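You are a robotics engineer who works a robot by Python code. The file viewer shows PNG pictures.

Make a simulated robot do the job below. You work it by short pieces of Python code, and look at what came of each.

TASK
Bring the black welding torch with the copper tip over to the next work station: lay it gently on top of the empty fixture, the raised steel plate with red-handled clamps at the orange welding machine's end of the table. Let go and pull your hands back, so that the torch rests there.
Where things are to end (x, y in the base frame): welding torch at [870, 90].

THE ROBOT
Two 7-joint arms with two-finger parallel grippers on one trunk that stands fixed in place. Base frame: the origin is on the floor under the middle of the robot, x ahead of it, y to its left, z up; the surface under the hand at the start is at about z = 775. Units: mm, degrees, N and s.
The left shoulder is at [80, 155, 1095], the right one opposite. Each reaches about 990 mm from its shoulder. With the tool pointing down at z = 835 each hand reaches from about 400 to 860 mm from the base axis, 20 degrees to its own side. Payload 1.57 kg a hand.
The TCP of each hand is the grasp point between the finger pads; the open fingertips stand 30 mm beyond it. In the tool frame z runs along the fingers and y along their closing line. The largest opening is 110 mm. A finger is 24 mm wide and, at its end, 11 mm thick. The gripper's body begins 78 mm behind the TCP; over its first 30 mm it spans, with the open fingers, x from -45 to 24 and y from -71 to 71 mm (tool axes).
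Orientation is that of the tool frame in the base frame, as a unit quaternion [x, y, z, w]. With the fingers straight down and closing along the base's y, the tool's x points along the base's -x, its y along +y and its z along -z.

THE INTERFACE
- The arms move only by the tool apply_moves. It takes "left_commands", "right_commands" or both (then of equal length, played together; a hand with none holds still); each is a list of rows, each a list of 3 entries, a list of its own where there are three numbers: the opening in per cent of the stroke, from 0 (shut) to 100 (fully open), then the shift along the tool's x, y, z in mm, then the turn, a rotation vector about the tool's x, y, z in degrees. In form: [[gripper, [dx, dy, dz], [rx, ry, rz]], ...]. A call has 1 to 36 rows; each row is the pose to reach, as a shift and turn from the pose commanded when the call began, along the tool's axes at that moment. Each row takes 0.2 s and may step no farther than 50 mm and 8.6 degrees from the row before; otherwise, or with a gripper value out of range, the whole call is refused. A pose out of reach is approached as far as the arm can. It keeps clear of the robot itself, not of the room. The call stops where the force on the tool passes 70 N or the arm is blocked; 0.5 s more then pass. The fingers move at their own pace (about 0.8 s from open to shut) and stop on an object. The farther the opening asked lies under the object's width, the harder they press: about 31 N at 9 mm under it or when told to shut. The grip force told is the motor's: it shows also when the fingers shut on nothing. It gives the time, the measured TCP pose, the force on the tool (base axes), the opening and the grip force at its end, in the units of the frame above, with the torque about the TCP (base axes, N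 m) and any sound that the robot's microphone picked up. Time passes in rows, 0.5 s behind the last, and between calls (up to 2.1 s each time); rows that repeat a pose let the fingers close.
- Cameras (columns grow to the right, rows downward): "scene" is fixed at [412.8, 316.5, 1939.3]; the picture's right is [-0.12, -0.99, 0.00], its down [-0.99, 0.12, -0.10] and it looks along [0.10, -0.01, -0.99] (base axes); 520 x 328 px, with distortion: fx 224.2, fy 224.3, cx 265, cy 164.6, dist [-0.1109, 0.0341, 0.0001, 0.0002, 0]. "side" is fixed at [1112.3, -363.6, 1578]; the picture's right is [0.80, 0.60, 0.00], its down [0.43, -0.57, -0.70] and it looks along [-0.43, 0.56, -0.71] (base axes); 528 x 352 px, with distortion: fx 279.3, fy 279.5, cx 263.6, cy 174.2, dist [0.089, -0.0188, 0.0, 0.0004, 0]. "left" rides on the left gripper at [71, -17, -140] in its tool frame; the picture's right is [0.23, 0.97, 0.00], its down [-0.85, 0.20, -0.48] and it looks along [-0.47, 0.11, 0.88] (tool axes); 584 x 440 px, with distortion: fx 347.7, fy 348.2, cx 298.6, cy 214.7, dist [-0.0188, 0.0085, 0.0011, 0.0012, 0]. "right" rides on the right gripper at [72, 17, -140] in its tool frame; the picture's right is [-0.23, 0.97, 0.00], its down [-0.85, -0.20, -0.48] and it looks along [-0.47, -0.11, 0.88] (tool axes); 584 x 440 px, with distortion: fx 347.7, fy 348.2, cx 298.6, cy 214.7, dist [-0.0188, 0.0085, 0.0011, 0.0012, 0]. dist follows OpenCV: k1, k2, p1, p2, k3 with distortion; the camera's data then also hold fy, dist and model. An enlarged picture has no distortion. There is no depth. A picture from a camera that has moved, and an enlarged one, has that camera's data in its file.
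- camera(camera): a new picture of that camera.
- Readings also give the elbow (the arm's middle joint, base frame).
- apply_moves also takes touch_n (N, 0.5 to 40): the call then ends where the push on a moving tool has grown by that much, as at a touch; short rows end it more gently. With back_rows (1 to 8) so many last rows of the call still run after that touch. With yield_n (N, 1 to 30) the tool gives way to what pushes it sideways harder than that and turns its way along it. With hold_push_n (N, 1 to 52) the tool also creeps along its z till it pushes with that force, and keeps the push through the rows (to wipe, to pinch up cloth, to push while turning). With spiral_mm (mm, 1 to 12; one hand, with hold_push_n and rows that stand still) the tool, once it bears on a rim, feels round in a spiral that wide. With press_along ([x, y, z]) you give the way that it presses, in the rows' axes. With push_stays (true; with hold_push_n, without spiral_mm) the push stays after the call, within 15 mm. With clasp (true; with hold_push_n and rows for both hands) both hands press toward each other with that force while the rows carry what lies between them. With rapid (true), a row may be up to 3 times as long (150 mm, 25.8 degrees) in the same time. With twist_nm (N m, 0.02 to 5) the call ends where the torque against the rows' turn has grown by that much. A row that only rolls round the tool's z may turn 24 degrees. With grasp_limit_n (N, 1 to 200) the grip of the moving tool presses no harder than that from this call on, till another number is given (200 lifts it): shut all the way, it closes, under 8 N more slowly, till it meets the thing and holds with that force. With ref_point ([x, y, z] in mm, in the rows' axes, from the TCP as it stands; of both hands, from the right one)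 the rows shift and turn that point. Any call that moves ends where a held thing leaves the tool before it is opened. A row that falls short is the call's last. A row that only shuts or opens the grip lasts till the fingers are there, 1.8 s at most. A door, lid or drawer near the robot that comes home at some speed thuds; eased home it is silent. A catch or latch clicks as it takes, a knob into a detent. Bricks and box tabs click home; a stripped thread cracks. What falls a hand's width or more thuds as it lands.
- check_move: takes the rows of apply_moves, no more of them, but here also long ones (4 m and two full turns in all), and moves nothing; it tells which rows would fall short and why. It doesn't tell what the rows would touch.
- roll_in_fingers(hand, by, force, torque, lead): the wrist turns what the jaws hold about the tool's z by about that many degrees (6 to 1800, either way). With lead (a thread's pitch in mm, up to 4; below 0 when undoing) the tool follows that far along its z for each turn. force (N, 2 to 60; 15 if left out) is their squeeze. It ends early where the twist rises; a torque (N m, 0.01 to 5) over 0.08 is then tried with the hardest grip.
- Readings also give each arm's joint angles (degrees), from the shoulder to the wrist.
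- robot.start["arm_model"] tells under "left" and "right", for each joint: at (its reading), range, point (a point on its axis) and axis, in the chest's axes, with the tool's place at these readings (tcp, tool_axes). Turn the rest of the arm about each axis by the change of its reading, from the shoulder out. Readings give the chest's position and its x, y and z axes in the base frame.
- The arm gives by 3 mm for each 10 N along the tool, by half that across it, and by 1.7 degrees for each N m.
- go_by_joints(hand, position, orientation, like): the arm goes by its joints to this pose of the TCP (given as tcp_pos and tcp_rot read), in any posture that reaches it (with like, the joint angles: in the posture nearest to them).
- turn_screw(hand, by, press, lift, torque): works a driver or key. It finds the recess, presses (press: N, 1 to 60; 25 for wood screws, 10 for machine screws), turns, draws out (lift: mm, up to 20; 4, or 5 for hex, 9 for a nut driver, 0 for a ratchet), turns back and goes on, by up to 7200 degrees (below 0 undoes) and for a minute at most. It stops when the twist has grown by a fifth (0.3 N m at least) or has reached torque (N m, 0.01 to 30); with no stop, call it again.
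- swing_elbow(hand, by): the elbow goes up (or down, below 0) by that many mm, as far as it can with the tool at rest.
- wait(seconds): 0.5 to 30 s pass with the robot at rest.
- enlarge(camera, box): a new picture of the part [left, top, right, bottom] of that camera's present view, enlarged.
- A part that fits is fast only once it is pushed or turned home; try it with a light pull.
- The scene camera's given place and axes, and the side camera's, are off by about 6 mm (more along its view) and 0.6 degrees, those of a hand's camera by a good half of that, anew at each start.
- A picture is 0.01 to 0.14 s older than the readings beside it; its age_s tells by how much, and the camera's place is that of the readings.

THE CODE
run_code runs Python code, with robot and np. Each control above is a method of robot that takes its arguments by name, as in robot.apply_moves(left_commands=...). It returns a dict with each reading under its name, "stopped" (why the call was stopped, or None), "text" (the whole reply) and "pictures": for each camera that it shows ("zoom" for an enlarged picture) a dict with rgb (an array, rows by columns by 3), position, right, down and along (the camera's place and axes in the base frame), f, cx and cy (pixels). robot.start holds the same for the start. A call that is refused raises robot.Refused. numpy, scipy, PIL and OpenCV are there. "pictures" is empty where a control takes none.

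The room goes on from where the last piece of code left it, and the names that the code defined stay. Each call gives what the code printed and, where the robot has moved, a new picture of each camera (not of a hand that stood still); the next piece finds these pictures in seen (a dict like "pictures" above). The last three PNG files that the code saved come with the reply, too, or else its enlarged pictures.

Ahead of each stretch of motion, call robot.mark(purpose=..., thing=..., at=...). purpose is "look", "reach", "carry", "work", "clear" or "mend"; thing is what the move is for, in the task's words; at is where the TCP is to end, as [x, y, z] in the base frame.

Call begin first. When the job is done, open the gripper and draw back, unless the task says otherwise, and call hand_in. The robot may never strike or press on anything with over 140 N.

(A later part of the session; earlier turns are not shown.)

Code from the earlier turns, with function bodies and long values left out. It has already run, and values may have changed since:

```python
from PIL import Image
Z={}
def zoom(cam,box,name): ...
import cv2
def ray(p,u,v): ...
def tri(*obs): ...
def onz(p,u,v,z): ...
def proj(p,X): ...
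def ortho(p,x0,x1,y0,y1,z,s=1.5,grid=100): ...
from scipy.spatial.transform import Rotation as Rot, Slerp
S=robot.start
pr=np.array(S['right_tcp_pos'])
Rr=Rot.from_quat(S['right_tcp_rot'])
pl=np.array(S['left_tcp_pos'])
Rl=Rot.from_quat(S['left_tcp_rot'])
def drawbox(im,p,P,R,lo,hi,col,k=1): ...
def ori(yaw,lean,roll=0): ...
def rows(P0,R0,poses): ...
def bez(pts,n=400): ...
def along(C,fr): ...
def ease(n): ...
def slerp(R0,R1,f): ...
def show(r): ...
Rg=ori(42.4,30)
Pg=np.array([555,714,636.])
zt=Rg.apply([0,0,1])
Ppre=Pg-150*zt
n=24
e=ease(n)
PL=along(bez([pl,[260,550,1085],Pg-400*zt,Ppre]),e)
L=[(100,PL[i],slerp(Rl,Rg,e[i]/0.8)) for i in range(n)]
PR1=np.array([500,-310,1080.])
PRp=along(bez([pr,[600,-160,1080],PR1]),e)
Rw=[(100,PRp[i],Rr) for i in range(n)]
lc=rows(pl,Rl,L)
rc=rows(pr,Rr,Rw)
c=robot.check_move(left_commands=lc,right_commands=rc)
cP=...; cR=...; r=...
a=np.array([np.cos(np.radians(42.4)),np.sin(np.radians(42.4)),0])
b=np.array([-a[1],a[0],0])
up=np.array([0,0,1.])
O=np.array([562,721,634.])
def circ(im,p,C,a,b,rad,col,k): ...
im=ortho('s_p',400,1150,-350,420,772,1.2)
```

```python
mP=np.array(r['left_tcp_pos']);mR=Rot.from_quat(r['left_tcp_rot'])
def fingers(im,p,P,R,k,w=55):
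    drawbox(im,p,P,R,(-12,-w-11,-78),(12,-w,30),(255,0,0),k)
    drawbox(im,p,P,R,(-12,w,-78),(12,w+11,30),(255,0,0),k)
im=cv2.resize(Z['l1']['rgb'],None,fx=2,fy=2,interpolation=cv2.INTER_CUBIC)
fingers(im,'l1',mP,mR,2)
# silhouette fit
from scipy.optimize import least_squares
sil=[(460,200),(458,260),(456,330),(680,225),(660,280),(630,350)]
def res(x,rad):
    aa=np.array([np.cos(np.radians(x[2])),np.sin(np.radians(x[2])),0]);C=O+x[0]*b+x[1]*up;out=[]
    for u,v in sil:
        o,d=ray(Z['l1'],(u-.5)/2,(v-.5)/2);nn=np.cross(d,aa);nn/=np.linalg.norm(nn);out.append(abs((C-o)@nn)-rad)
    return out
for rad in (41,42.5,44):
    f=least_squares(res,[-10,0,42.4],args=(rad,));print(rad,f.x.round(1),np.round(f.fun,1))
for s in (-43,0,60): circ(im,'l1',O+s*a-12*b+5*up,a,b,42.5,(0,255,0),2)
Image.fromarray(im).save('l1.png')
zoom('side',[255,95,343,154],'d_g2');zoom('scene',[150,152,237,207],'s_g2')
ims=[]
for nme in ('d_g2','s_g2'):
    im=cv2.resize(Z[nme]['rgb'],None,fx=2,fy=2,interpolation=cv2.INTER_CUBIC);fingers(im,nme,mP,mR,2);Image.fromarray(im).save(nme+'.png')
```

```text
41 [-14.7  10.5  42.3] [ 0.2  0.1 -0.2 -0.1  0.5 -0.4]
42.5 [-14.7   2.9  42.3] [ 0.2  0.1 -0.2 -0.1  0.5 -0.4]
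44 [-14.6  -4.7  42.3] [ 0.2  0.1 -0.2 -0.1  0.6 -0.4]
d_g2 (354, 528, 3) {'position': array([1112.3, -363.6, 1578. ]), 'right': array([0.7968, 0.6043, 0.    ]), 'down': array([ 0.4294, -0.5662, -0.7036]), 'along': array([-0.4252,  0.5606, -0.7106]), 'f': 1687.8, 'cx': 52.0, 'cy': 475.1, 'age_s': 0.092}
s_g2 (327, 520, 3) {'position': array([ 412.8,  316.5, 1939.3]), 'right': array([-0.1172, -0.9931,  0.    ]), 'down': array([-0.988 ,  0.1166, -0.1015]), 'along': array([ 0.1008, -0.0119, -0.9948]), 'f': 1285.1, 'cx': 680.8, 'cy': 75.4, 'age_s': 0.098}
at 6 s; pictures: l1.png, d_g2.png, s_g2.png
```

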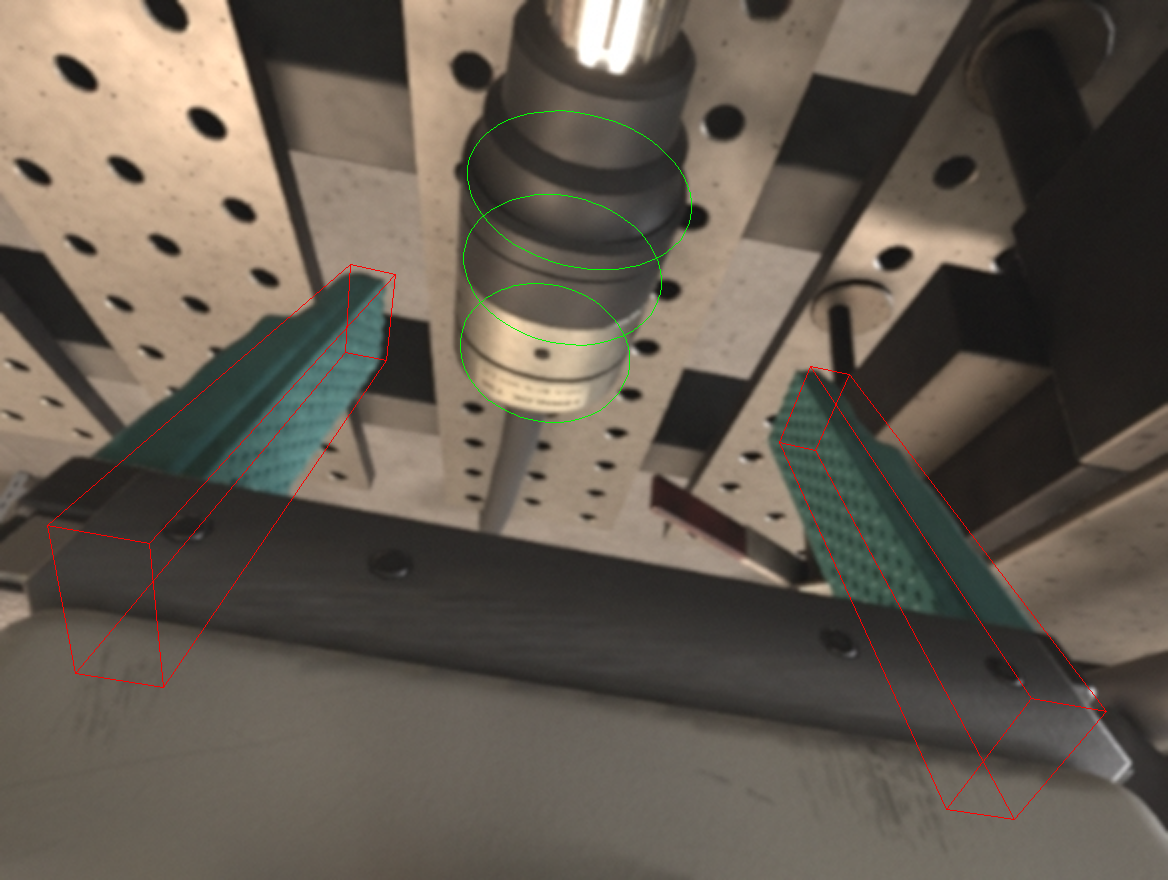

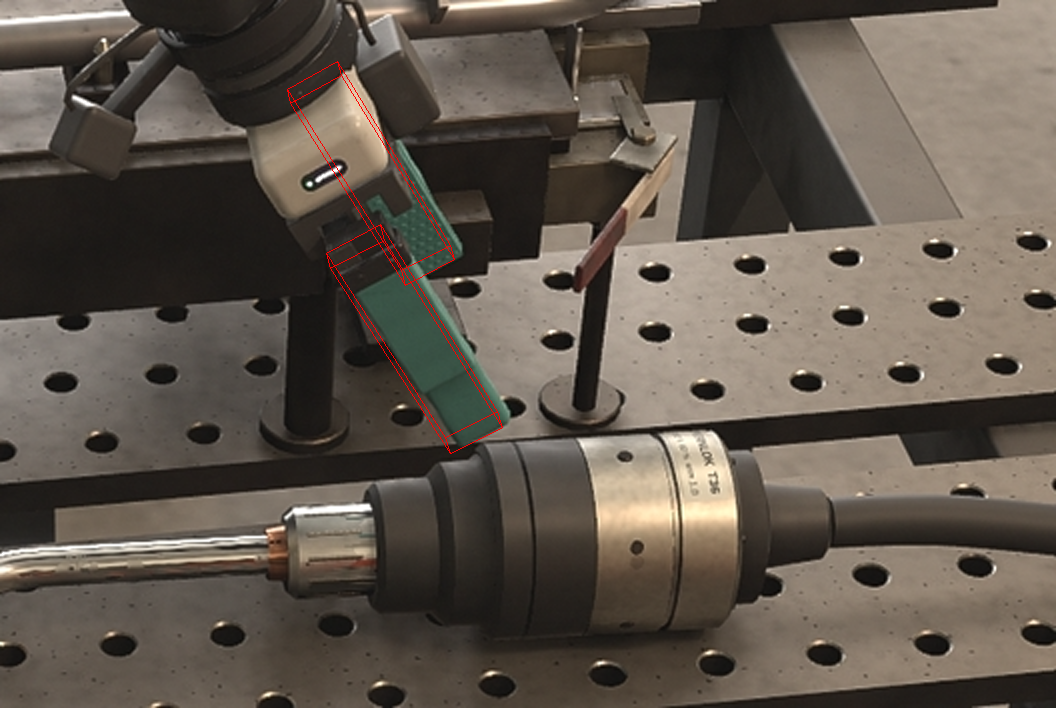

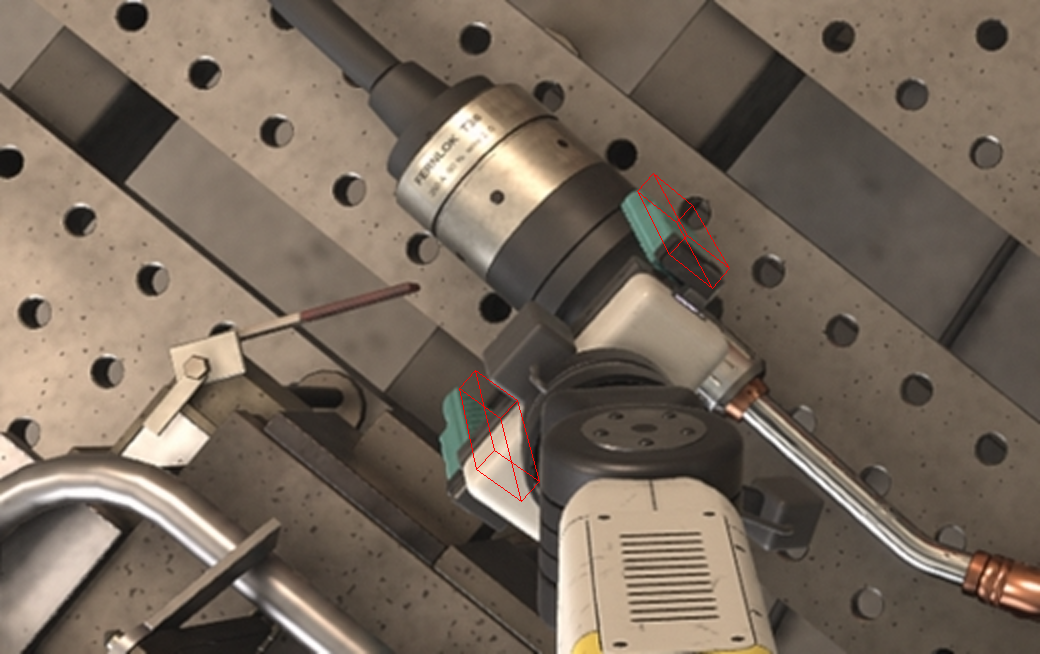

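```python
O2=O-12*b-3*a+3*up
Pg=O2-8*a-1*up
n=10;e=ease(n)
PL=along(bez([cP,Pg-105*zt,Pg-80*zt,Pg]),e)
L=[(100,p,Rg) for p in PL]
robot.mark(purpose='reach',thing='welding torch',at=Pg.tolist())
r=robot.apply_moves(left_commands=rows(cP,cR,L));show(r)
if r['stopped'] is None and np.linalg.norm(r['left_force'])<5:
    cP=Pg.copy()
    r=robot.apply_moves(left_commands=[[0,[0,0,0],[0,0,0]]]);show(r)
zoom('side',[235,95,395,175],'d_g3');zoom('scene',[140,115,260,215],'s_g3')
```

```text
time: 8.3
left_tcp_pos: [560.1, 704.7, 637.6]
left_tcp_rot: [-0.348, 0.901, 0.095, 0.241]
left_force: [0.0, -0.6, 1.0]
left_torque: [-0.02, -0.01, -0.03]
left_opening: 109.9
left_grasp_force: 0.1
left_joint angles: [51.7, 72.4, -0.8, 69.1, 25.6, 1.6, -36.8]
left_elbow: [321.6, 467.9, 1124.2]
right_tcp_pos: [498.8, -309.6, 1080.0]
right_tcp_rot: [-0.001, 1.0, -0.002, -0.001]
right_force: [0.9, 0.3, -0.6]
right_torque: [0.02, -0.04, 0.01]
right_opening: 110.2
right_grasp_force: 0.1
right_joint angles: [8.1, 10.1, -8.8, 107.9, -8.4, 59.7, -12.6]
right_elbow: [184.3, -236.0, 1463.7]
left joints allow a turn about the tool's z of: [230.0, -260.0]
chest position: [84.0, 1.4, 1094.1]
chest axes: [[1.0, 0.0, -0.003], [0.0, 1.0, -0.001], [0.003, 0.001, 1.0]]
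time: 9.5
left_tcp_pos: [560.2, 704.3, 637.3]
left_tcp_rot: [-0.349, 0.901, 0.094, 0.24]
left_force: [3.0, 0.7, -0.1]
left_mean force: [0.58, -0.78, 0.0]
left_torque: [-0.04, -0.04, 0.03]
left_opening: 84.3
left_grasp_force: 31.2
left_joint angles: [51.5, 72.5, -1.1, 69.0, 25.8, 2.0, -36.5]
left_elbow: [320.4, 465.3, 1125.9]
right_tcp_pos: [498.8, -309.7, 1080.0]
right_tcp_rot: [-0.001, 1.0, -0.002, -0.001]
right_force: [0.0, -0.6, -1.2]
right_mean force: [-0.02, 0.21, -0.09]
right_torque: [0.05, 0.03, -0.05]
right_opening: 110.2
right_grasp_force: 0.0
right_joint angles: [8.1, 10.1, -8.8, 107.9, -8.4, 59.7, -12.6]
right_elbow: [184.3, -236.0, 1463.7]
left joints allow a turn about the tool's z of: [230.0, -260.0]
chest position: [84.1, 1.3, 1094.1]
chest axes: [[1.0, -0.0001, -0.0031], [0.0001, 1.0, -0.001], [0.0031, 0.0009, 1.0]]
d_g3 (354, 528, 3) {'position': array([1112.3, -363.6, 1578. ]), 'right': array([0.7968, 0.6043, 0.    ]), 'down': array([ 0.4294, -0.5662, -0.7036]), 'along': array([-0.4252,  0.5606, -0.7106]), 'f': 935.7, 'cx': 95.7, 'cy': 307.2, 'age_s': 0.101}
s_g3 (327, 520, 3) {'position': array([ 412.8,  316.5, 1939.3]), 'right': array([-0.1172, -0.9931,  0.    ]), 'down': array([-0.988 ,  0.1166, -0.1015]), 'along': array([ 0.1008, -0.0119, -0.9948]), 'f': 706.8, 'cx': 472.7, 'cy': 162.3, 'age_s': 0.107}
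at 10 s; pictures: scene, left, side, d_g3.png, s_g3.png
```

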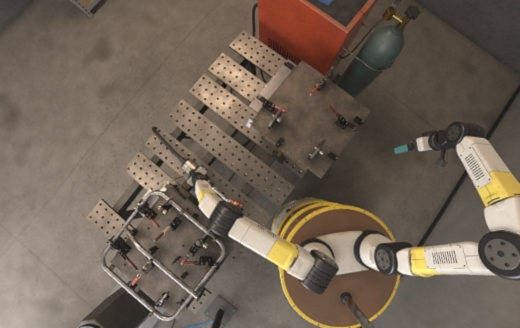

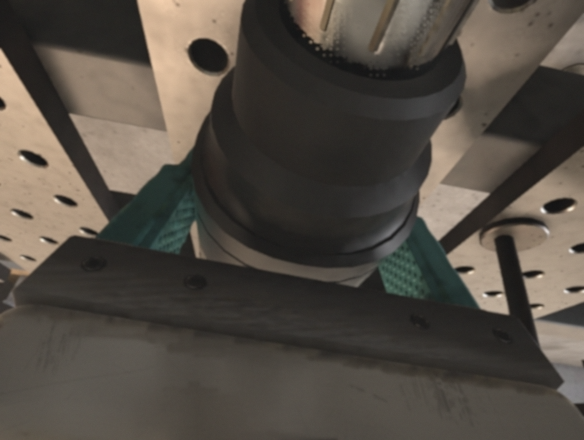

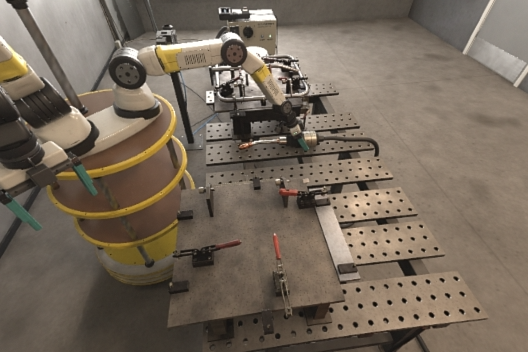

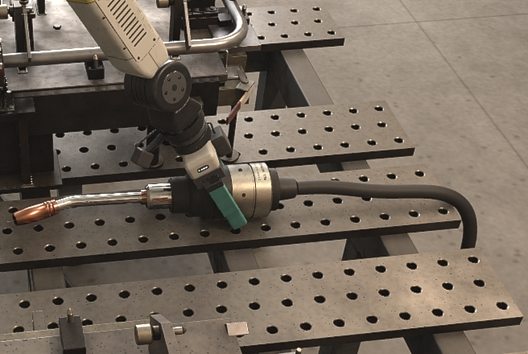

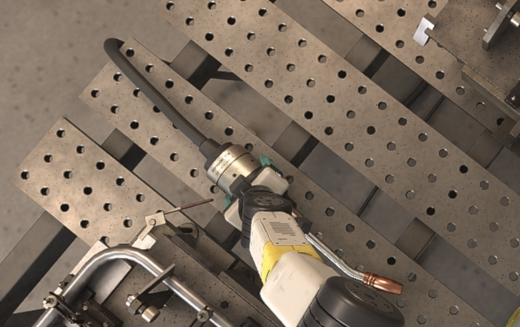

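```python
Z['l2']=seen['left']
P1=Pg-125*b+150*up
n=12;e=ease(n)
PL=along(bez([Pg,Pg+25*up-8*b,Pg-80*b+60*up,P1]),e)
print([(round((p-Pg)@-b),round((p-Pg)[2])) for p in PL])
robot.mark(purpose='carry',thing='welding torch',at=P1.tolist())
r=robot.apply_moves(left_commands=rows(cP,cR,[(0,p,Rg) for p in PL]));show(r)
if r['stopped'] is None: cP=P1.copy()
zoom('side',[225,90,415,200],'d_g4');zoom('scene',[135,95,285,215],'s_g4')
```

```text
[(2, 4), (8, 12), (19, 24), (34, 37), (51, 53), (68, 70), (84, 88), (99, 106), (110, 123), (118, 137), (123, 147), (125, 150)]
time: 12.6
left_tcp_pos: [642.5, 610.8, 788.7]
left_tcp_rot: [-0.352, 0.901, 0.091, 0.237]
left_force: [-14.5, 10.8, -17.0]
left_torque: [0.41, 2.07, 1.48]
left_opening: 83.2
left_grasp_force: 27.2
left_joint angles: [27.6, 56.2, -18.9, 82.3, 32.0, 9.0, -22.6]
left_elbow: [382.2, 356.0, 1256.4]
right_tcp_pos: [498.8, -309.4, 1080.0]
right_tcp_rot: [-0.001, 1.0, -0.002, -0.001]
right_force: [-1.0, -0.9, 0.1]
right_torque: [-0.07, -0.06, -0.02]
right_opening: 110.2
right_grasp_force: 0.1
right_joint angles: [8.2, 9.9, -8.8, 108.0, -8.4, 59.7, -12.7]
right_elbow: [183.0, -236.3, 1466.1]
left joints allow a turn about the tool's z of: [240.0, -230.0]
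chest position: [83.8, 0.2, 1094.6]
chest axes: [[1.0, 0.0, -0.0041], [0.0, 1.0, -0.0015], [0.0041, 0.0015, 1.0]]
d_g4 (354, 528, 3) {'position': array([1112.3, -363.6, 1578. ]), 'right': array([0.7968, 0.6043, 0.    ]), 'down': array([ 0.4294, -0.5662, -0.7036]), 'along': array([-0.4252,  0.5606, -0.7106]), 'f': 792.0, 'cx': 109.0, 'cy': 258.6, 'age_s': 0.113}
s_g4 (327, 520, 3) {'position': array([ 412.8,  316.5, 1939.3]), 'right': array([-0.1172, -0.9931,  0.    ]), 'down': array([-0.988 ,  0.1166, -0.1015]), 'along': array([ 0.1008, -0.0119, -0.9948]), 'f': 585.4, 'cx': 411.3, 'cy': 190.2, 'age_s': 0.122}
at 13 s; pictures: scene, left, side, d_g4.png, s_g4.png
```

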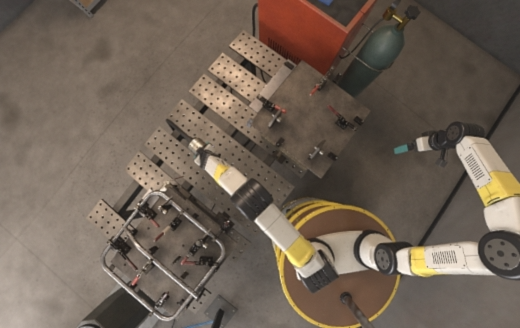

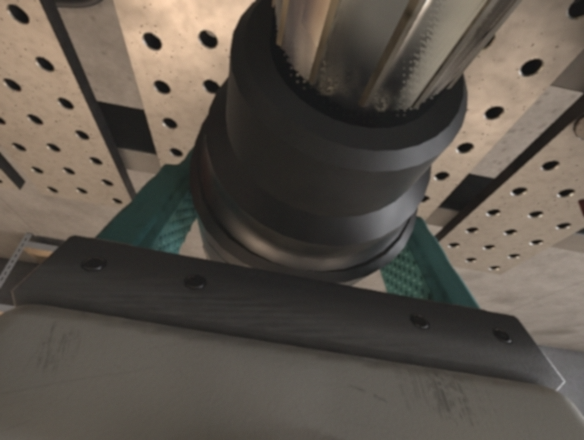

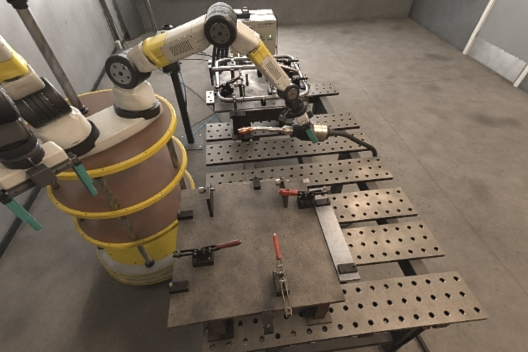

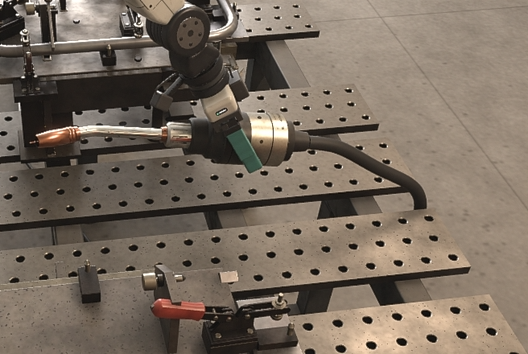

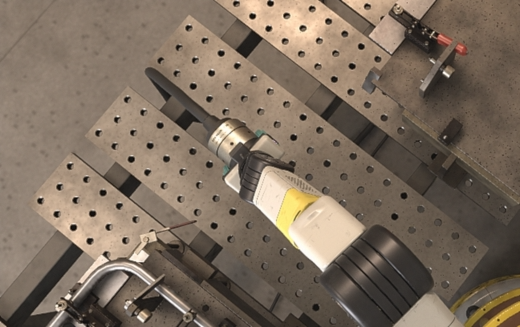

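```python
Z['l3']=seen['left']
r=robot.wait(seconds=0.6);show(r)
zoom('side',[315,115,403,174],'d_h2');zoom('scene',[140,95,227,150],'s_h2');zoom('scene',[130,0,330,150],'s_w2')
```

```text
time: 14.0
left_tcp_pos: [643.3, 611.3, 786.7]
left_tcp_rot: [-0.35, 0.901, 0.091, 0.24]
left_force: [0.9, 0.6, -18.8]
left_mean force: [0.48, 0.74, -18.88]
left_torque: [-0.29, 0.43, 0.1]
left_opening: 84.1
left_grasp_force: 31.3
left_joint angles: [28.1, 56.1, -18.2, 82.5, 31.8, 8.3, -23.2]
left_elbow: [378.6, 356.5, 1251.7]
right_tcp_pos: [498.9, -309.5, 1079.9]
right_tcp_rot: [-0.001, 1.0, -0.002, -0.001]
right_force: [0.2, -0.5, 0.3]
right_mean force: [-0.26, -0.11, 0.06]
right_torque: [0.0, 0.0, 0.01]
right_opening: 110.2
right_grasp_force: 0.0
right_joint angles: [8.2, 9.9, -8.8, 108.0, -8.4, 59.7, -12.7]
right_elbow: [183.0, -236.3, 1466.1]
chest position: [83.8, 0.1, 1094.6]
chest axes: [[1.0, 0.0, -0.0042], [0.0, 1.0, -0.0015], [0.0042, 0.0015, 1.0]]
d_h2 (354, 528, 3) {'position': array([1112.3, -363.6, 1578. ]), 'right': array([0.7968, 0.6043, 0.    ]), 'down': array([ 0.4294, -0.5662, -0.7036]), 'along': array([-0.4252,  0.5606, -0.7106]), 'f': 1687.4, 'cx': -302.7, 'cy': 355.0, 'age_s': 0.118}
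s_h2 (327, 520, 3) {'position': array([ 412.8,  316.5, 1939.3]), 'right': array([-0.1172, -0.9931,  0.    ]), 'down': array([-0.988 ,  0.1166, -0.1015]), 'along': array([ 0.1008, -0.0119, -0.9948]), 'f': 1260.0, 'cx': 734.1, 'cy': 409.1, 'age_s': 0.125}
s_w2 (327, 520, 3) {'position': array([ 412.8,  316.5, 1939.3]), 'right': array([-0.1172, -0.9931,  0.    ]), 'down': array([-0.988 ,  0.1166, -0.1015]), 'along': array([ 0.1008, -0.0119, -0.9948]), 'f': 447.2, 'cx': 337.3, 'cy': 356.6, 'age_s': 0.125}
at 14 s; pictures: scene, side, d_h2.png, s_h2.png, s_w2.png
```

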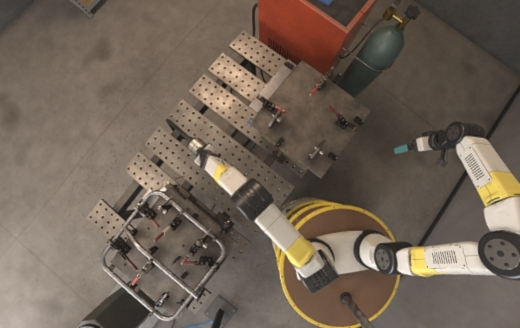

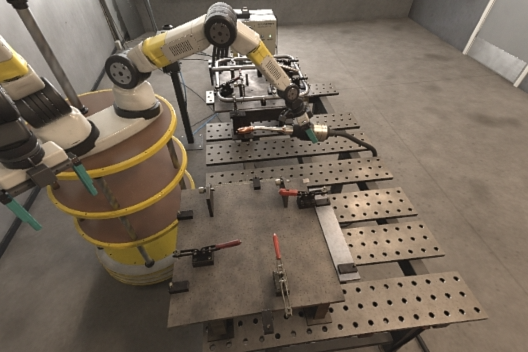

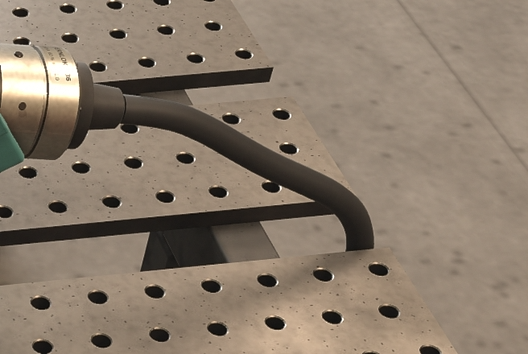

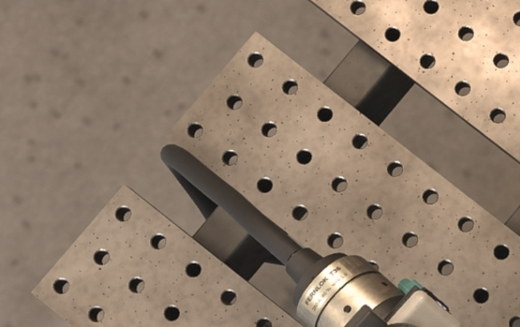

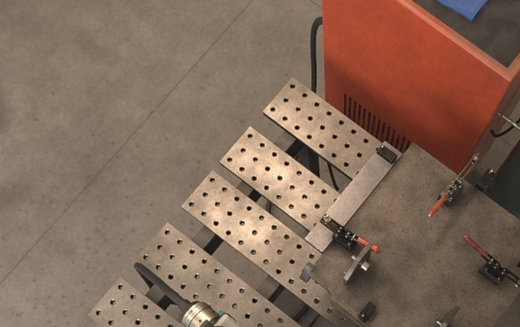

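```python
def onplane(p,u,v,P,nrm):
    if isinstance(p,str):p=Z[p]
    o,d=ray(p,u,v);return o+d*((P-o)@nrm)/(d@nrm)
mP=np.array(r['left_tcp_pos'])
for nm,P0,pts in (('d_g3',np.array([560.2,704.3,637.3]),[(16,217),(75,200),(143,195),(298,187)]),('d_g4',mP,[(38,139),(90,131),(163,134),(309,141)])):
    X=[onplane(nm,u,v,P0,b)-P0 for u,v in pts]
    print(nm,[(round(x@a),round(x[2])) for x in X])
print('hose bend',tri(('s_h2',172,155),('d_h2',352,207)))
zoom('side',[232,100,342,160],'d_g5')
c=robot.camera(camera='left');Z['l4']=c['pictures']['left']
Image.fromarray(np.hstack([Z['l2']['rgb'],Z['l3']['rgb'],Z['l4']['rgb']])).save('cmp.png')
zoom('side',[250,165,340,225],'d_c3')
```

```text
d_g3 [(-334, -20), (-239, 8), (-131, 10), (120, 8)]
d_g4 [(-331, 24), (-247, 34), (-128, 20), (119, -11)]
hose bend (array([887.1, 864.5, 632.8]), [2.1, 2.1])
d_g5 (354, 528, 3) {'position': array([1112.3, -363.6, 1578. ]), 'right': array([0.7968, 0.6043, 0.    ]), 'down': array([ 0.4294, -0.5662, -0.7036]), 'along': array([-0.4252,  0.5606, -0.7106]), 'f': 1348.8, 'cx': 152.1, 'cy': 388.7, 'age_s': 0.118}
d_c3 (354, 528, 3) {'position': array([1112.3, -363.6, 1578. ]), 'right': array([0.7968, 0.6043, 0.    ]), 'down': array([ 0.4294, -0.5662, -0.7036]), 'along': array([-0.4252,  0.5606, -0.7106]), 'f': 1649.0, 'cx': 80.1, 'cy': 54.6, 'age_s': 0.118}
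at 14 s; pictures: d_g5.png, cmp.png, d_c3.png
```

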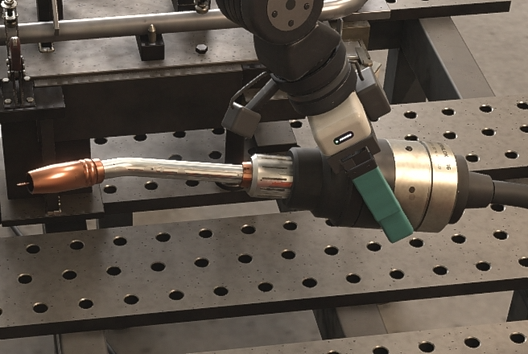

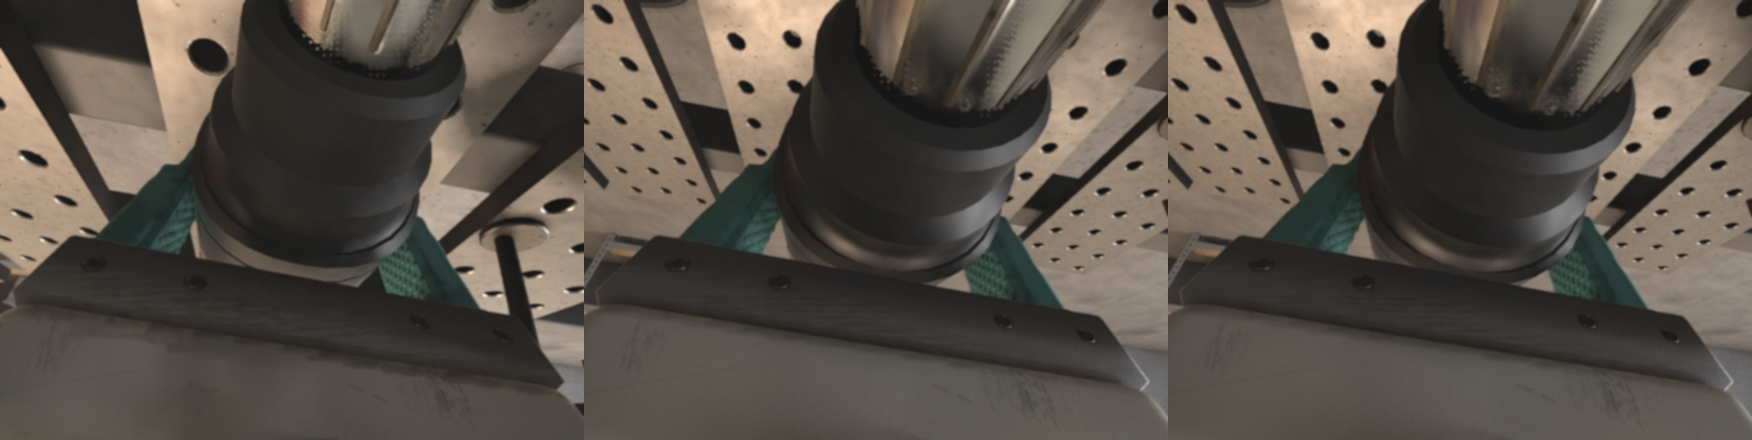

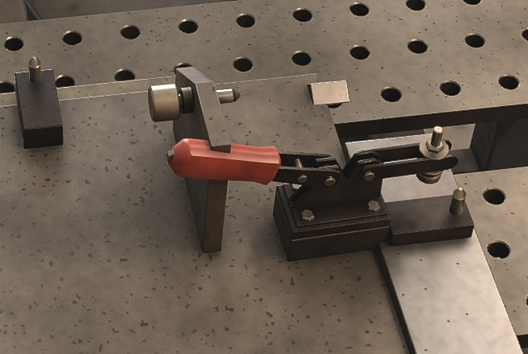

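```python
def uvz(u,v,z): return np.array([765+(u+v)*.7071,19+(u-v)*.7071,z])
P2=uvz(170,-12,945);R2=ori(38,32)
n=30;e=ease(n)
PL=along(bez([cP,uvz(315,-440,900),uvz(255,-310,1000),P2]),e)
print([(round((p[0]-765+p[1]-19)*.7071),round((p[0]-765-p[1]+19)*.7071),round(p[2])) for p in PL])
lc=rows(cP,cR,[(0,PL[i],slerp(cR,R2,e[i])) for i in range(n)])
c=robot.check_move(left_commands=lc);print(c['text'])
if 'every row' in c['text']:
    robot.mark(purpose='carry',thing='welding torch',at=P2.tolist())
    r=robot.apply_moves(left_commands=lc);show(r)
    if r['stopped'] is None: cP,cR=P2.copy(),R2
    zoom('side',[190,110,450,300],'d_6');zoom('scene',[180,45,370,175],'s_6')
```

```text
[(335, -503, 788), (334, -500, 792), (333, -495, 800), (331, -489, 810), (328, -481, 822), (324, -471, 835), (319, -458, 850), (314, -444, 865), (307, -427, 880), (300, -408, 895), (292, -387, 908), (284, -364, 921), (275, -339, 931), (265, -314, 940), (256, -287, 948), (247, -260, 953), (238, -233, 957), (229, -207, 959), (221, -180, 960), (213, -155, 960), (205, -131, 960), (198, -109, 958), (192, -88, 956), (187, -69, 954), (182, -53, 952), (178, -39, 950), (174, -27, 948), (172, -19, 946), (171, -14, 945), (170, -12, 945)]
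every row is in reach
time: 20.3
left_tcp_pos: [870.9, 149.4, 948.1]
left_tcp_rot: [-0.337, 0.901, 0.112, 0.249]
left_force: [-2.5, 8.1, -19.7]
left_torque: [0.58, 0.81, 1.63]
left_opening: 84.1
left_grasp_force: 31.0
left_joint angles: [-28.8, 73.9, -60.6, 49.8, 28.1, 51.7, 38.4]
left_elbow: [430.3, 19.3, 1208.7]
right_tcp_pos: [498.2, -311.2, 1078.6]
right_tcp_rot: [-0.001, 1.0, -0.002, -0.001]
right_force: [0.5, -0.1, -0.4]
right_torque: [-0.02, 0.02, -0.01]
right_opening: 110.2
right_grasp_force: 0.1
right_joint angles: [8.2, 9.8, -8.8, 108.1, -8.5, 59.6, -12.7]
right_elbow: [181.2, -233.4, 1470.2]
left joints allow a turn about the tool's z of: [240.0, -150.0]
chest position: [85.0, -0.7, 1094.9]
chest axes: [[1.0, 0.0, -0.0048], [0.0, 1.0, 0.0001], [0.0048, -0.0001, 1.0]]
d_6 (354, 528, 3) {'position': array([1112.3, -363.6, 1578. ]), 'right': array([0.7968, 0.6043, 0.    ]), 'down': array([ 0.4294, -0.5662, -0.7036]), 'along': array([-0.4252,  0.5606, -0.7106]), 'f': 529.4, 'cx': 162.5, 'cy': 120.5, 'age_s': 0.117}
s_6 (327, 520, 3) {'position': array([ 412.8,  316.5, 1939.3]), 'right': array([-0.1172, -0.9931,  0.    ]), 'down': array([-0.988 ,  0.1166, -0.1015]), 'along': array([ 0.1008, -0.0119, -0.9948]), 'f': 536.9, 'cx': 234.0, 'cy': 301.7, 'age_s': 0.124}
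at 20 s; pictures: scene, left, side, d_6.png, s_6.png
```

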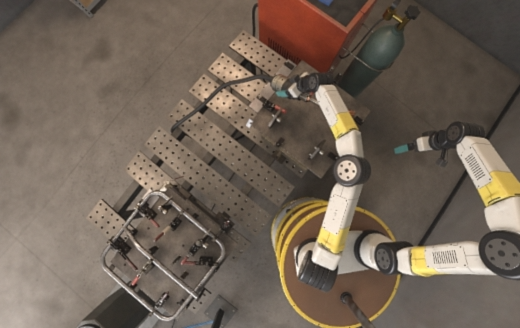

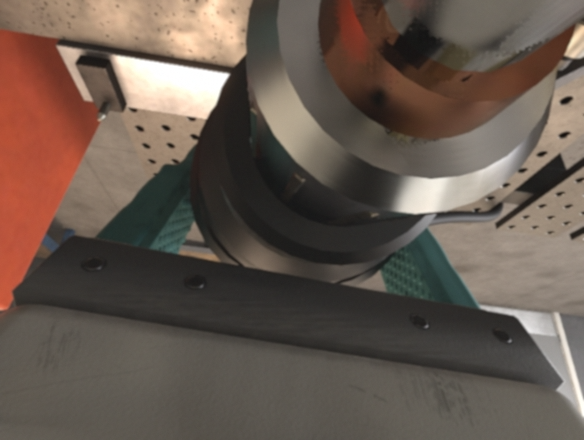

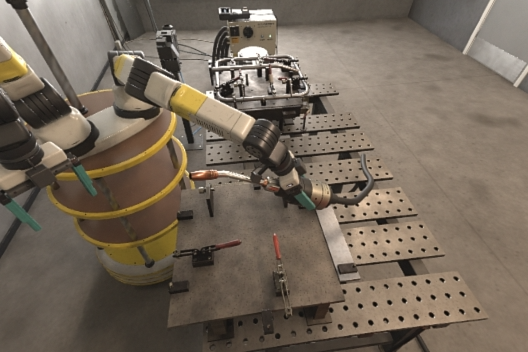

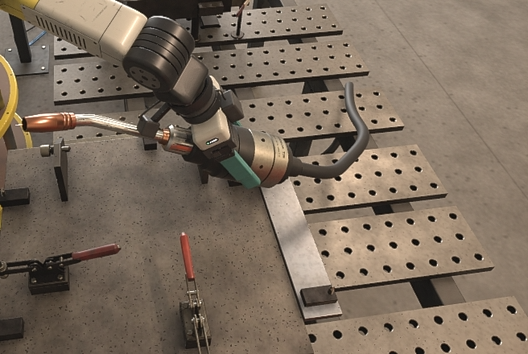

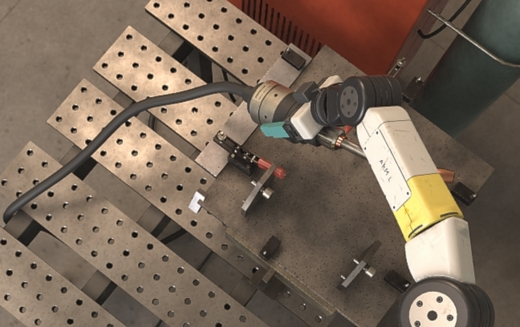

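```python
Z['l5']=seen['left']
r=robot.wait(seconds=0.6);show(r)
zoom('side',[180,135,385,245],'d_7');zoom('scene',[155,55,335,160],'s_7')
c=robot.camera(camera='left');Z['l6']=c['pictures']['left']
Image.fromarray(np.hstack([Z['l5']['rgb'],Z['l6']['rgb']])).save('cmp.png')
```

```text
time: 20.9
left_tcp_pos: [871.0, 149.2, 947.9]
left_tcp_rot: [-0.337, 0.901, 0.112, 0.249]
left_force: [-1.9, 8.2, -20.2]
left_mean force: [-2.75, 8.1, -20.26]
left_torque: [0.57, 0.8, 1.62]
left_opening: 84.1
left_grasp_force: 31.1
left_joint angles: [-28.8, 73.9, -60.6, 49.8, 28.1, 51.7, 38.4]
left_elbow: [430.3, 19.3, 1208.7]
right_tcp_pos: [498.3, -311.2, 1078.6]
right_tcp_rot: [-0.001, 1.0, -0.002, -0.001]
right_force: [0.8, -0.8, 0.5]
right_mean force: [-0.27, -0.04, -0.08]
right_torque: [0.01, -0.01, 0.01]
right_opening: 110.2
right_grasp_force: 0.1
right_joint angles: [8.2, 9.8, -8.8, 108.1, -8.5, 59.6, -12.7]
right_elbow: [181.2, -233.4, 1470.2]
chest position: [85.0, -0.7, 1094.9]
chest axes: [[1.0, 0.0, -0.0048], [0.0, 1.0, 0.0001], [0.0048, -0.0001, 1.0]]
d_7 (354, 528, 3) {'position': array([1112.3, -363.6, 1578. ]), 'right': array([0.7968, 0.6043, 0.    ]), 'down': array([ 0.4294, -0.5662, -0.7036]), 'along': array([-0.4252,  0.5606, -0.7106]), 'f': 728.6, 'cx': 216.3, 'cy': 136.2, 'age_s': 0.12}
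s_7 (327, 520, 3) {'position': array([ 412.8,  316.5, 1939.3]), 'right': array([-0.1172, -0.9931,  0.    ]), 'down': array([-0.988 ,  0.1166, -0.1015]), 'along': array([ 0.1008, -0.0119, -0.9948]), 'f': 619.3, 'cx': 319.5, 'cy': 329.2, 'age_s': 0.093}
at 21 s; pictures: scene, side, d_7.png, s_7.png, cmp.png
```

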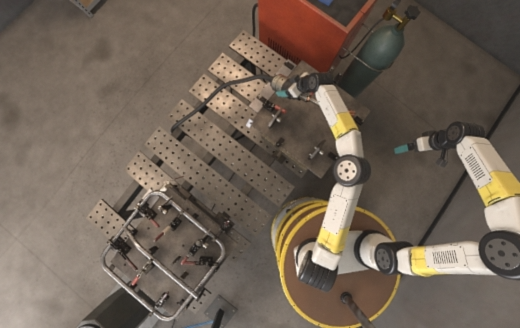

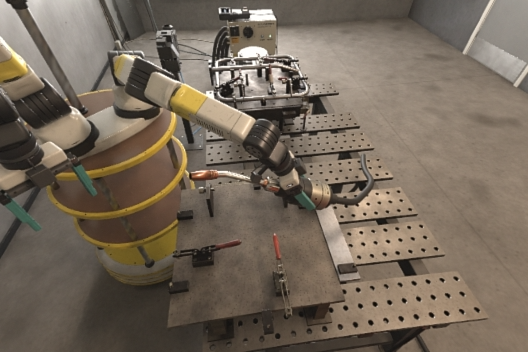

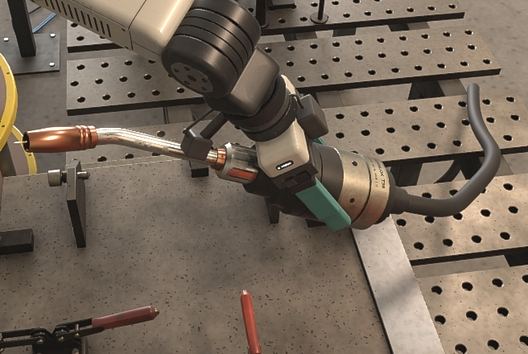

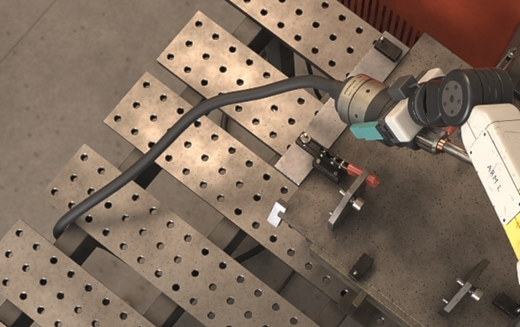

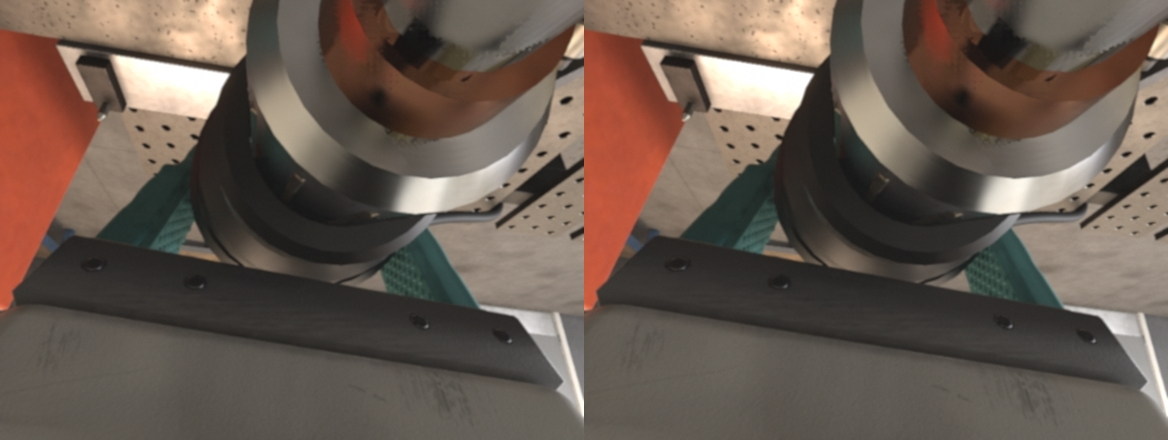

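```python
from scipy.interpolate import splprep,splev
hs=np.array([(333,88),(310,82),(285,86),(255,93),(225,99),(203,108),(180,127),(155,152),(130,174),(100,196),(75,213),(60,228)],float)
hd=np.array([(407,203),(428,207),(450,207),(470,192),(487,172),(493,155),(485,138),(476,120),(473,100),(473,88)],float)
t,_=splprep(hd.T,s=0);D=np.array(splev(np.linspace(0,1,300),t)).T
H=[];j0=0
for u,v in hs:
    cand=[tri(('s_7',u,v),('d_7',*d)) for d in D[j0:]]
    j=int(np.argmin([c[1][0] for c in cand]));H.append(cand[j][0]);print(cand[j],D[j0+j].round());j0=min(j0+j,298)
H=np.array(H);print('len',np.linalg.norm(np.diff(H,axis=0),axis=1).sum(),'chord',np.linalg.norm(H[0]-H[-1]))
mP=np.array(r['left_tcp_pos']);mR=Rot.from_quat(r['left_tcp_rot']);yb=mR.apply([0,1,0]);print('y axis',yb)
aa=np.cross(yb,up);aa/=np.linalg.norm(aa)
X=[onplane('d_7',u,v,mP,yb)-mP for u,v in [(125,136),(210,155),(407,203)]]
print([(round(x@aa),round(x[2])) for x in X])
print('neck start',tri(('s_7',441,145),('d_7',213,156)))
```

```text
(array([950.7, 231.3, 882.6]), [3.9, 3.9]) [407. 203.]
(array([975.7, 267.5, 858.2]), [0.1, 0.1]) [431. 208.]
(array([990. , 313.6, 826. ]), [0.2, 0.2]) [451. 207.]
(array([995.4, 372.4, 802.1]), [0.0, 0.0]) [469. 193.]
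(array([997.6, 432.4, 787.3]), [0.1, 0.1]) [485. 175.]
(array([993.6, 479.2, 769.1]), [0.0, 0.0]) [492. 163.]
(array([932.3, 517.2, 828.6]), [0.0, 0.0]) [473. 104.]
(array([916.8, 582.5, 770.8]), [2.6, 2.6]) [473. 104.]
(array([902.3, 651.2, 711.8]), [3.2, 3.2]) [473. 104.]
(array([886.9, 737.3, 640.9]), [0.6, 0.6]) [473. 104.]
(array([866.3, 805.3, 608. ]), [0.0, 0.0]) [473.  93.]
(array([853.2, 860.6, 560.6]), [1.8, 1.8]) [473.  93.]
len 822.9186918051292 chord 713.5886349991849
y axis [-0.66310636  0.74775256  0.03400089]
[(-214, 90), (-125, 53), (114, -56)]
neck start (array([777.1,  76.7, 988.5]), [2.7, 2.7])
at 21 s; pictures: none, as the robot has not moved
```

```python
zoom('side',[255,155,343,214],'d_8');zoom('scene',[250,62,337,117],'s_8')
for nme in ('d_8','s_8'):
    im=cv2.resize(Z[nme]['rgb'],None,fx=2,fy=2,interpolation=cv2.INTER_CUBIC);fingers(im,nme,mP,mR,2,42);Image.fromarray(im).save(nme+'.png')
Z['r0']=S['pictures']['right']
print('red2 3 cams',tri(('s_p',306,133),('d_f',197,150),('r0',267,256)),tri(('s_p',306,133),('d_f',197,150)),tri(('d_f',197,150),('r0',267,256)))
print('corner',tri(('s_p',412,144),('d_f',59,309)),tri(('d_f',59,309),('r0',102,245)))
```

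```text
d_8 (354, 528, 3) {'position': array([1112.3, -363.6, 1578. ]), 'right': array([0.7968, 0.6043, 0.    ]), 'down': array([ 0.4294, -0.5662, -0.7036]), 'along': array([-0.4252,  0.5606, -0.7106]), 'f': 1680.6, 'cx': 52.6, 'cy': 115.4, 'age_s': 0.12}
s_8 (327, 520, 3) {'position': array([ 412.8,  316.5, 1939.3]), 'right': array([-0.1172, -0.9931,  0.    ]), 'down': array([-0.988 ,  0.1166, -0.1015]), 'along': array([ 0.1008, -0.0119, -0.9948]), 'f': 1258.9, 'cx': 94.2, 'cy': 595.7, 'age_s': 0.093}
red2 3 cams (array([790. , -55.1, 852.1]), [5.9, 1.8, 6.1]) (array([788.3, -51.9, 845.7]), [0.7, 0.7]) (array([792.5, -57.9, 856.4]), [2.2, 2.2])
corner (array([ 762.7, -317. ,  760. ]), [1.6, 1.6]) (array([ 767.9, -320.2,  777.4]), [1.5, 1.5])
at 21 s; pictures: d_8.png, s_8.png
```

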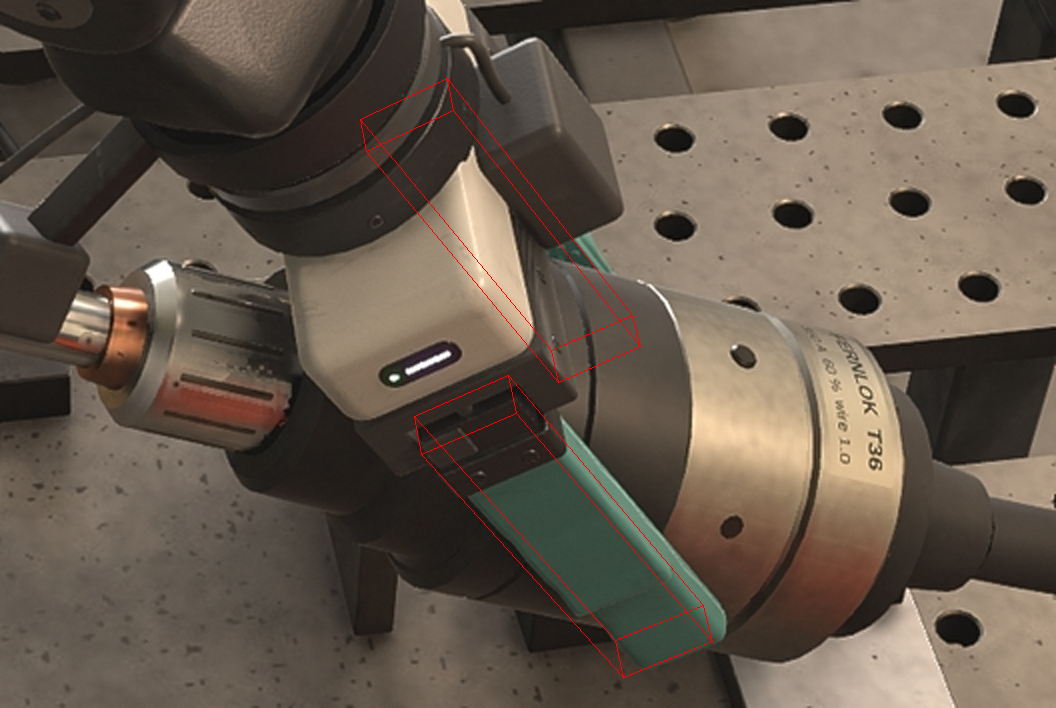

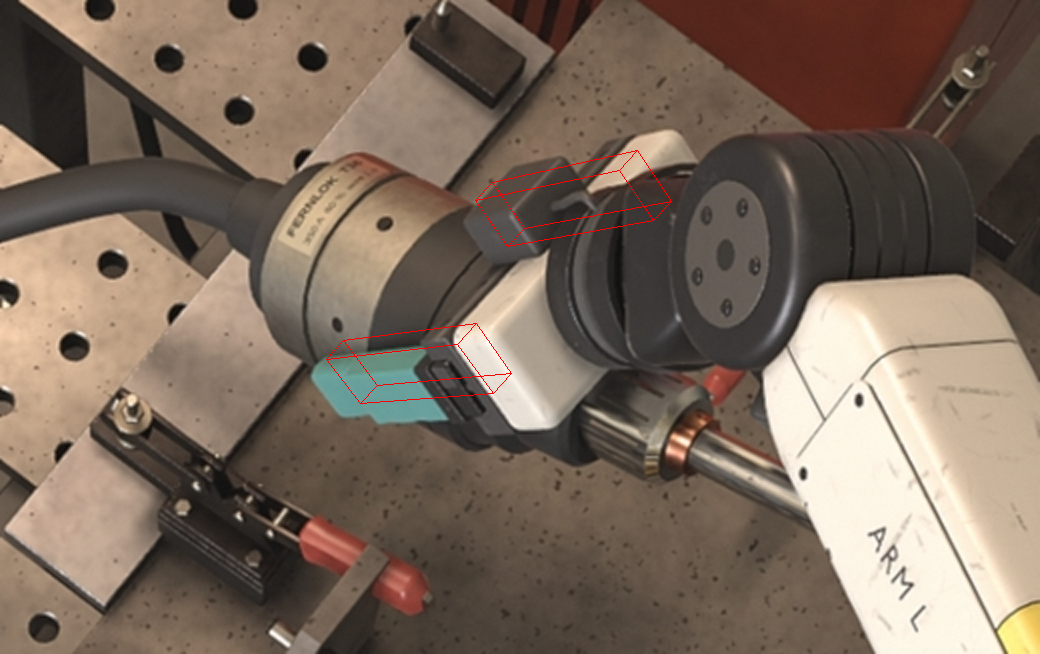

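```python
P3=np.array([890,15,962.])
n=12;e=np.arange(1,n+1)/n
PL=along(bez([cP,P3]),e)
lc=rows(cP,cR,[(0,p,cR) for p in PL])
c=robot.check_move(left_commands=lc);print(c['text'])
if 'every row' in c['text']:
    robot.mark(purpose='carry',thing='welding torch',at=P3.tolist())
    r=robot.apply_moves(left_commands=lc,touch_n=9);show(r)
    if r['stopped'] is None: cP=P3.copy()
    zoom('side',[190,130,450,320],'d_9');zoom('scene',[160,45,380,175],'s_9')
```

```text
every row is in reach
time: 26.8
left_tcp_pos: [882.1, 18.4, 962.7]
left_tcp_rot: [-0.333, 0.902, 0.11, 0.252]
left_force: [-2.1, 7.8, -20.0]
left_torque: [0.55, 0.76, 1.54]
left_opening: 84.1
left_grasp_force: 30.9
left_joint angles: [-25.5, 82.9, -61.4, 17.3, 24.8, 72.1, 55.3]
left_elbow: [446.8, 23.2, 1144.4]
right_tcp_pos: [498.2, -311.7, 1078.4]
right_tcp_rot: [-0.001, 1.0, -0.001, -0.001]
right_force: [-0.7, -0.4, 0.1]
right_torque: [0.02, 0.0, 0.0]
right_opening: 110.2
right_grasp_force: 0.1
right_joint angles: [8.2, 9.8, -8.8, 108.1, -8.5, 59.6, -12.7]
right_elbow: [181.2, -233.4, 1470.2]
left joints allow a turn about the tool's z of: [220.0, -120.0]
chest position: [85.1, -1.2, 1094.8]
chest axes: [[1.0, -0.0001, -0.0048], [0.0001, 1.0, 0.0005], [0.0048, -0.0005, 1.0]]
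d_9 (354, 528, 3) {'position': array([1112.3, -363.6, 1578. ]), 'right': array([0.7968, 0.6043, 0.    ]), 'down': array([ 0.4294, -0.5662, -0.7036]), 'along': array([-0.4252,  0.5606, -0.7106]), 'f': 531.6, 'cx': 162.2, 'cy': 83.5, 'age_s': 0.114}
s_9 (327, 520, 3) {'position': array([ 412.8,  316.5, 1939.3]), 'right': array([-0.1172, -0.9931,  0.    ]), 'down': array([-0.988 ,  0.1166, -0.1015]), 'along': array([ 0.1008, -0.0119, -0.9948]), 'f': 501.6, 'cx': 247.6, 'cy': 293.1, 'age_s': 0.12}
at 27 s; pictures: scene, left, side, d_9.png, s_9.png
```

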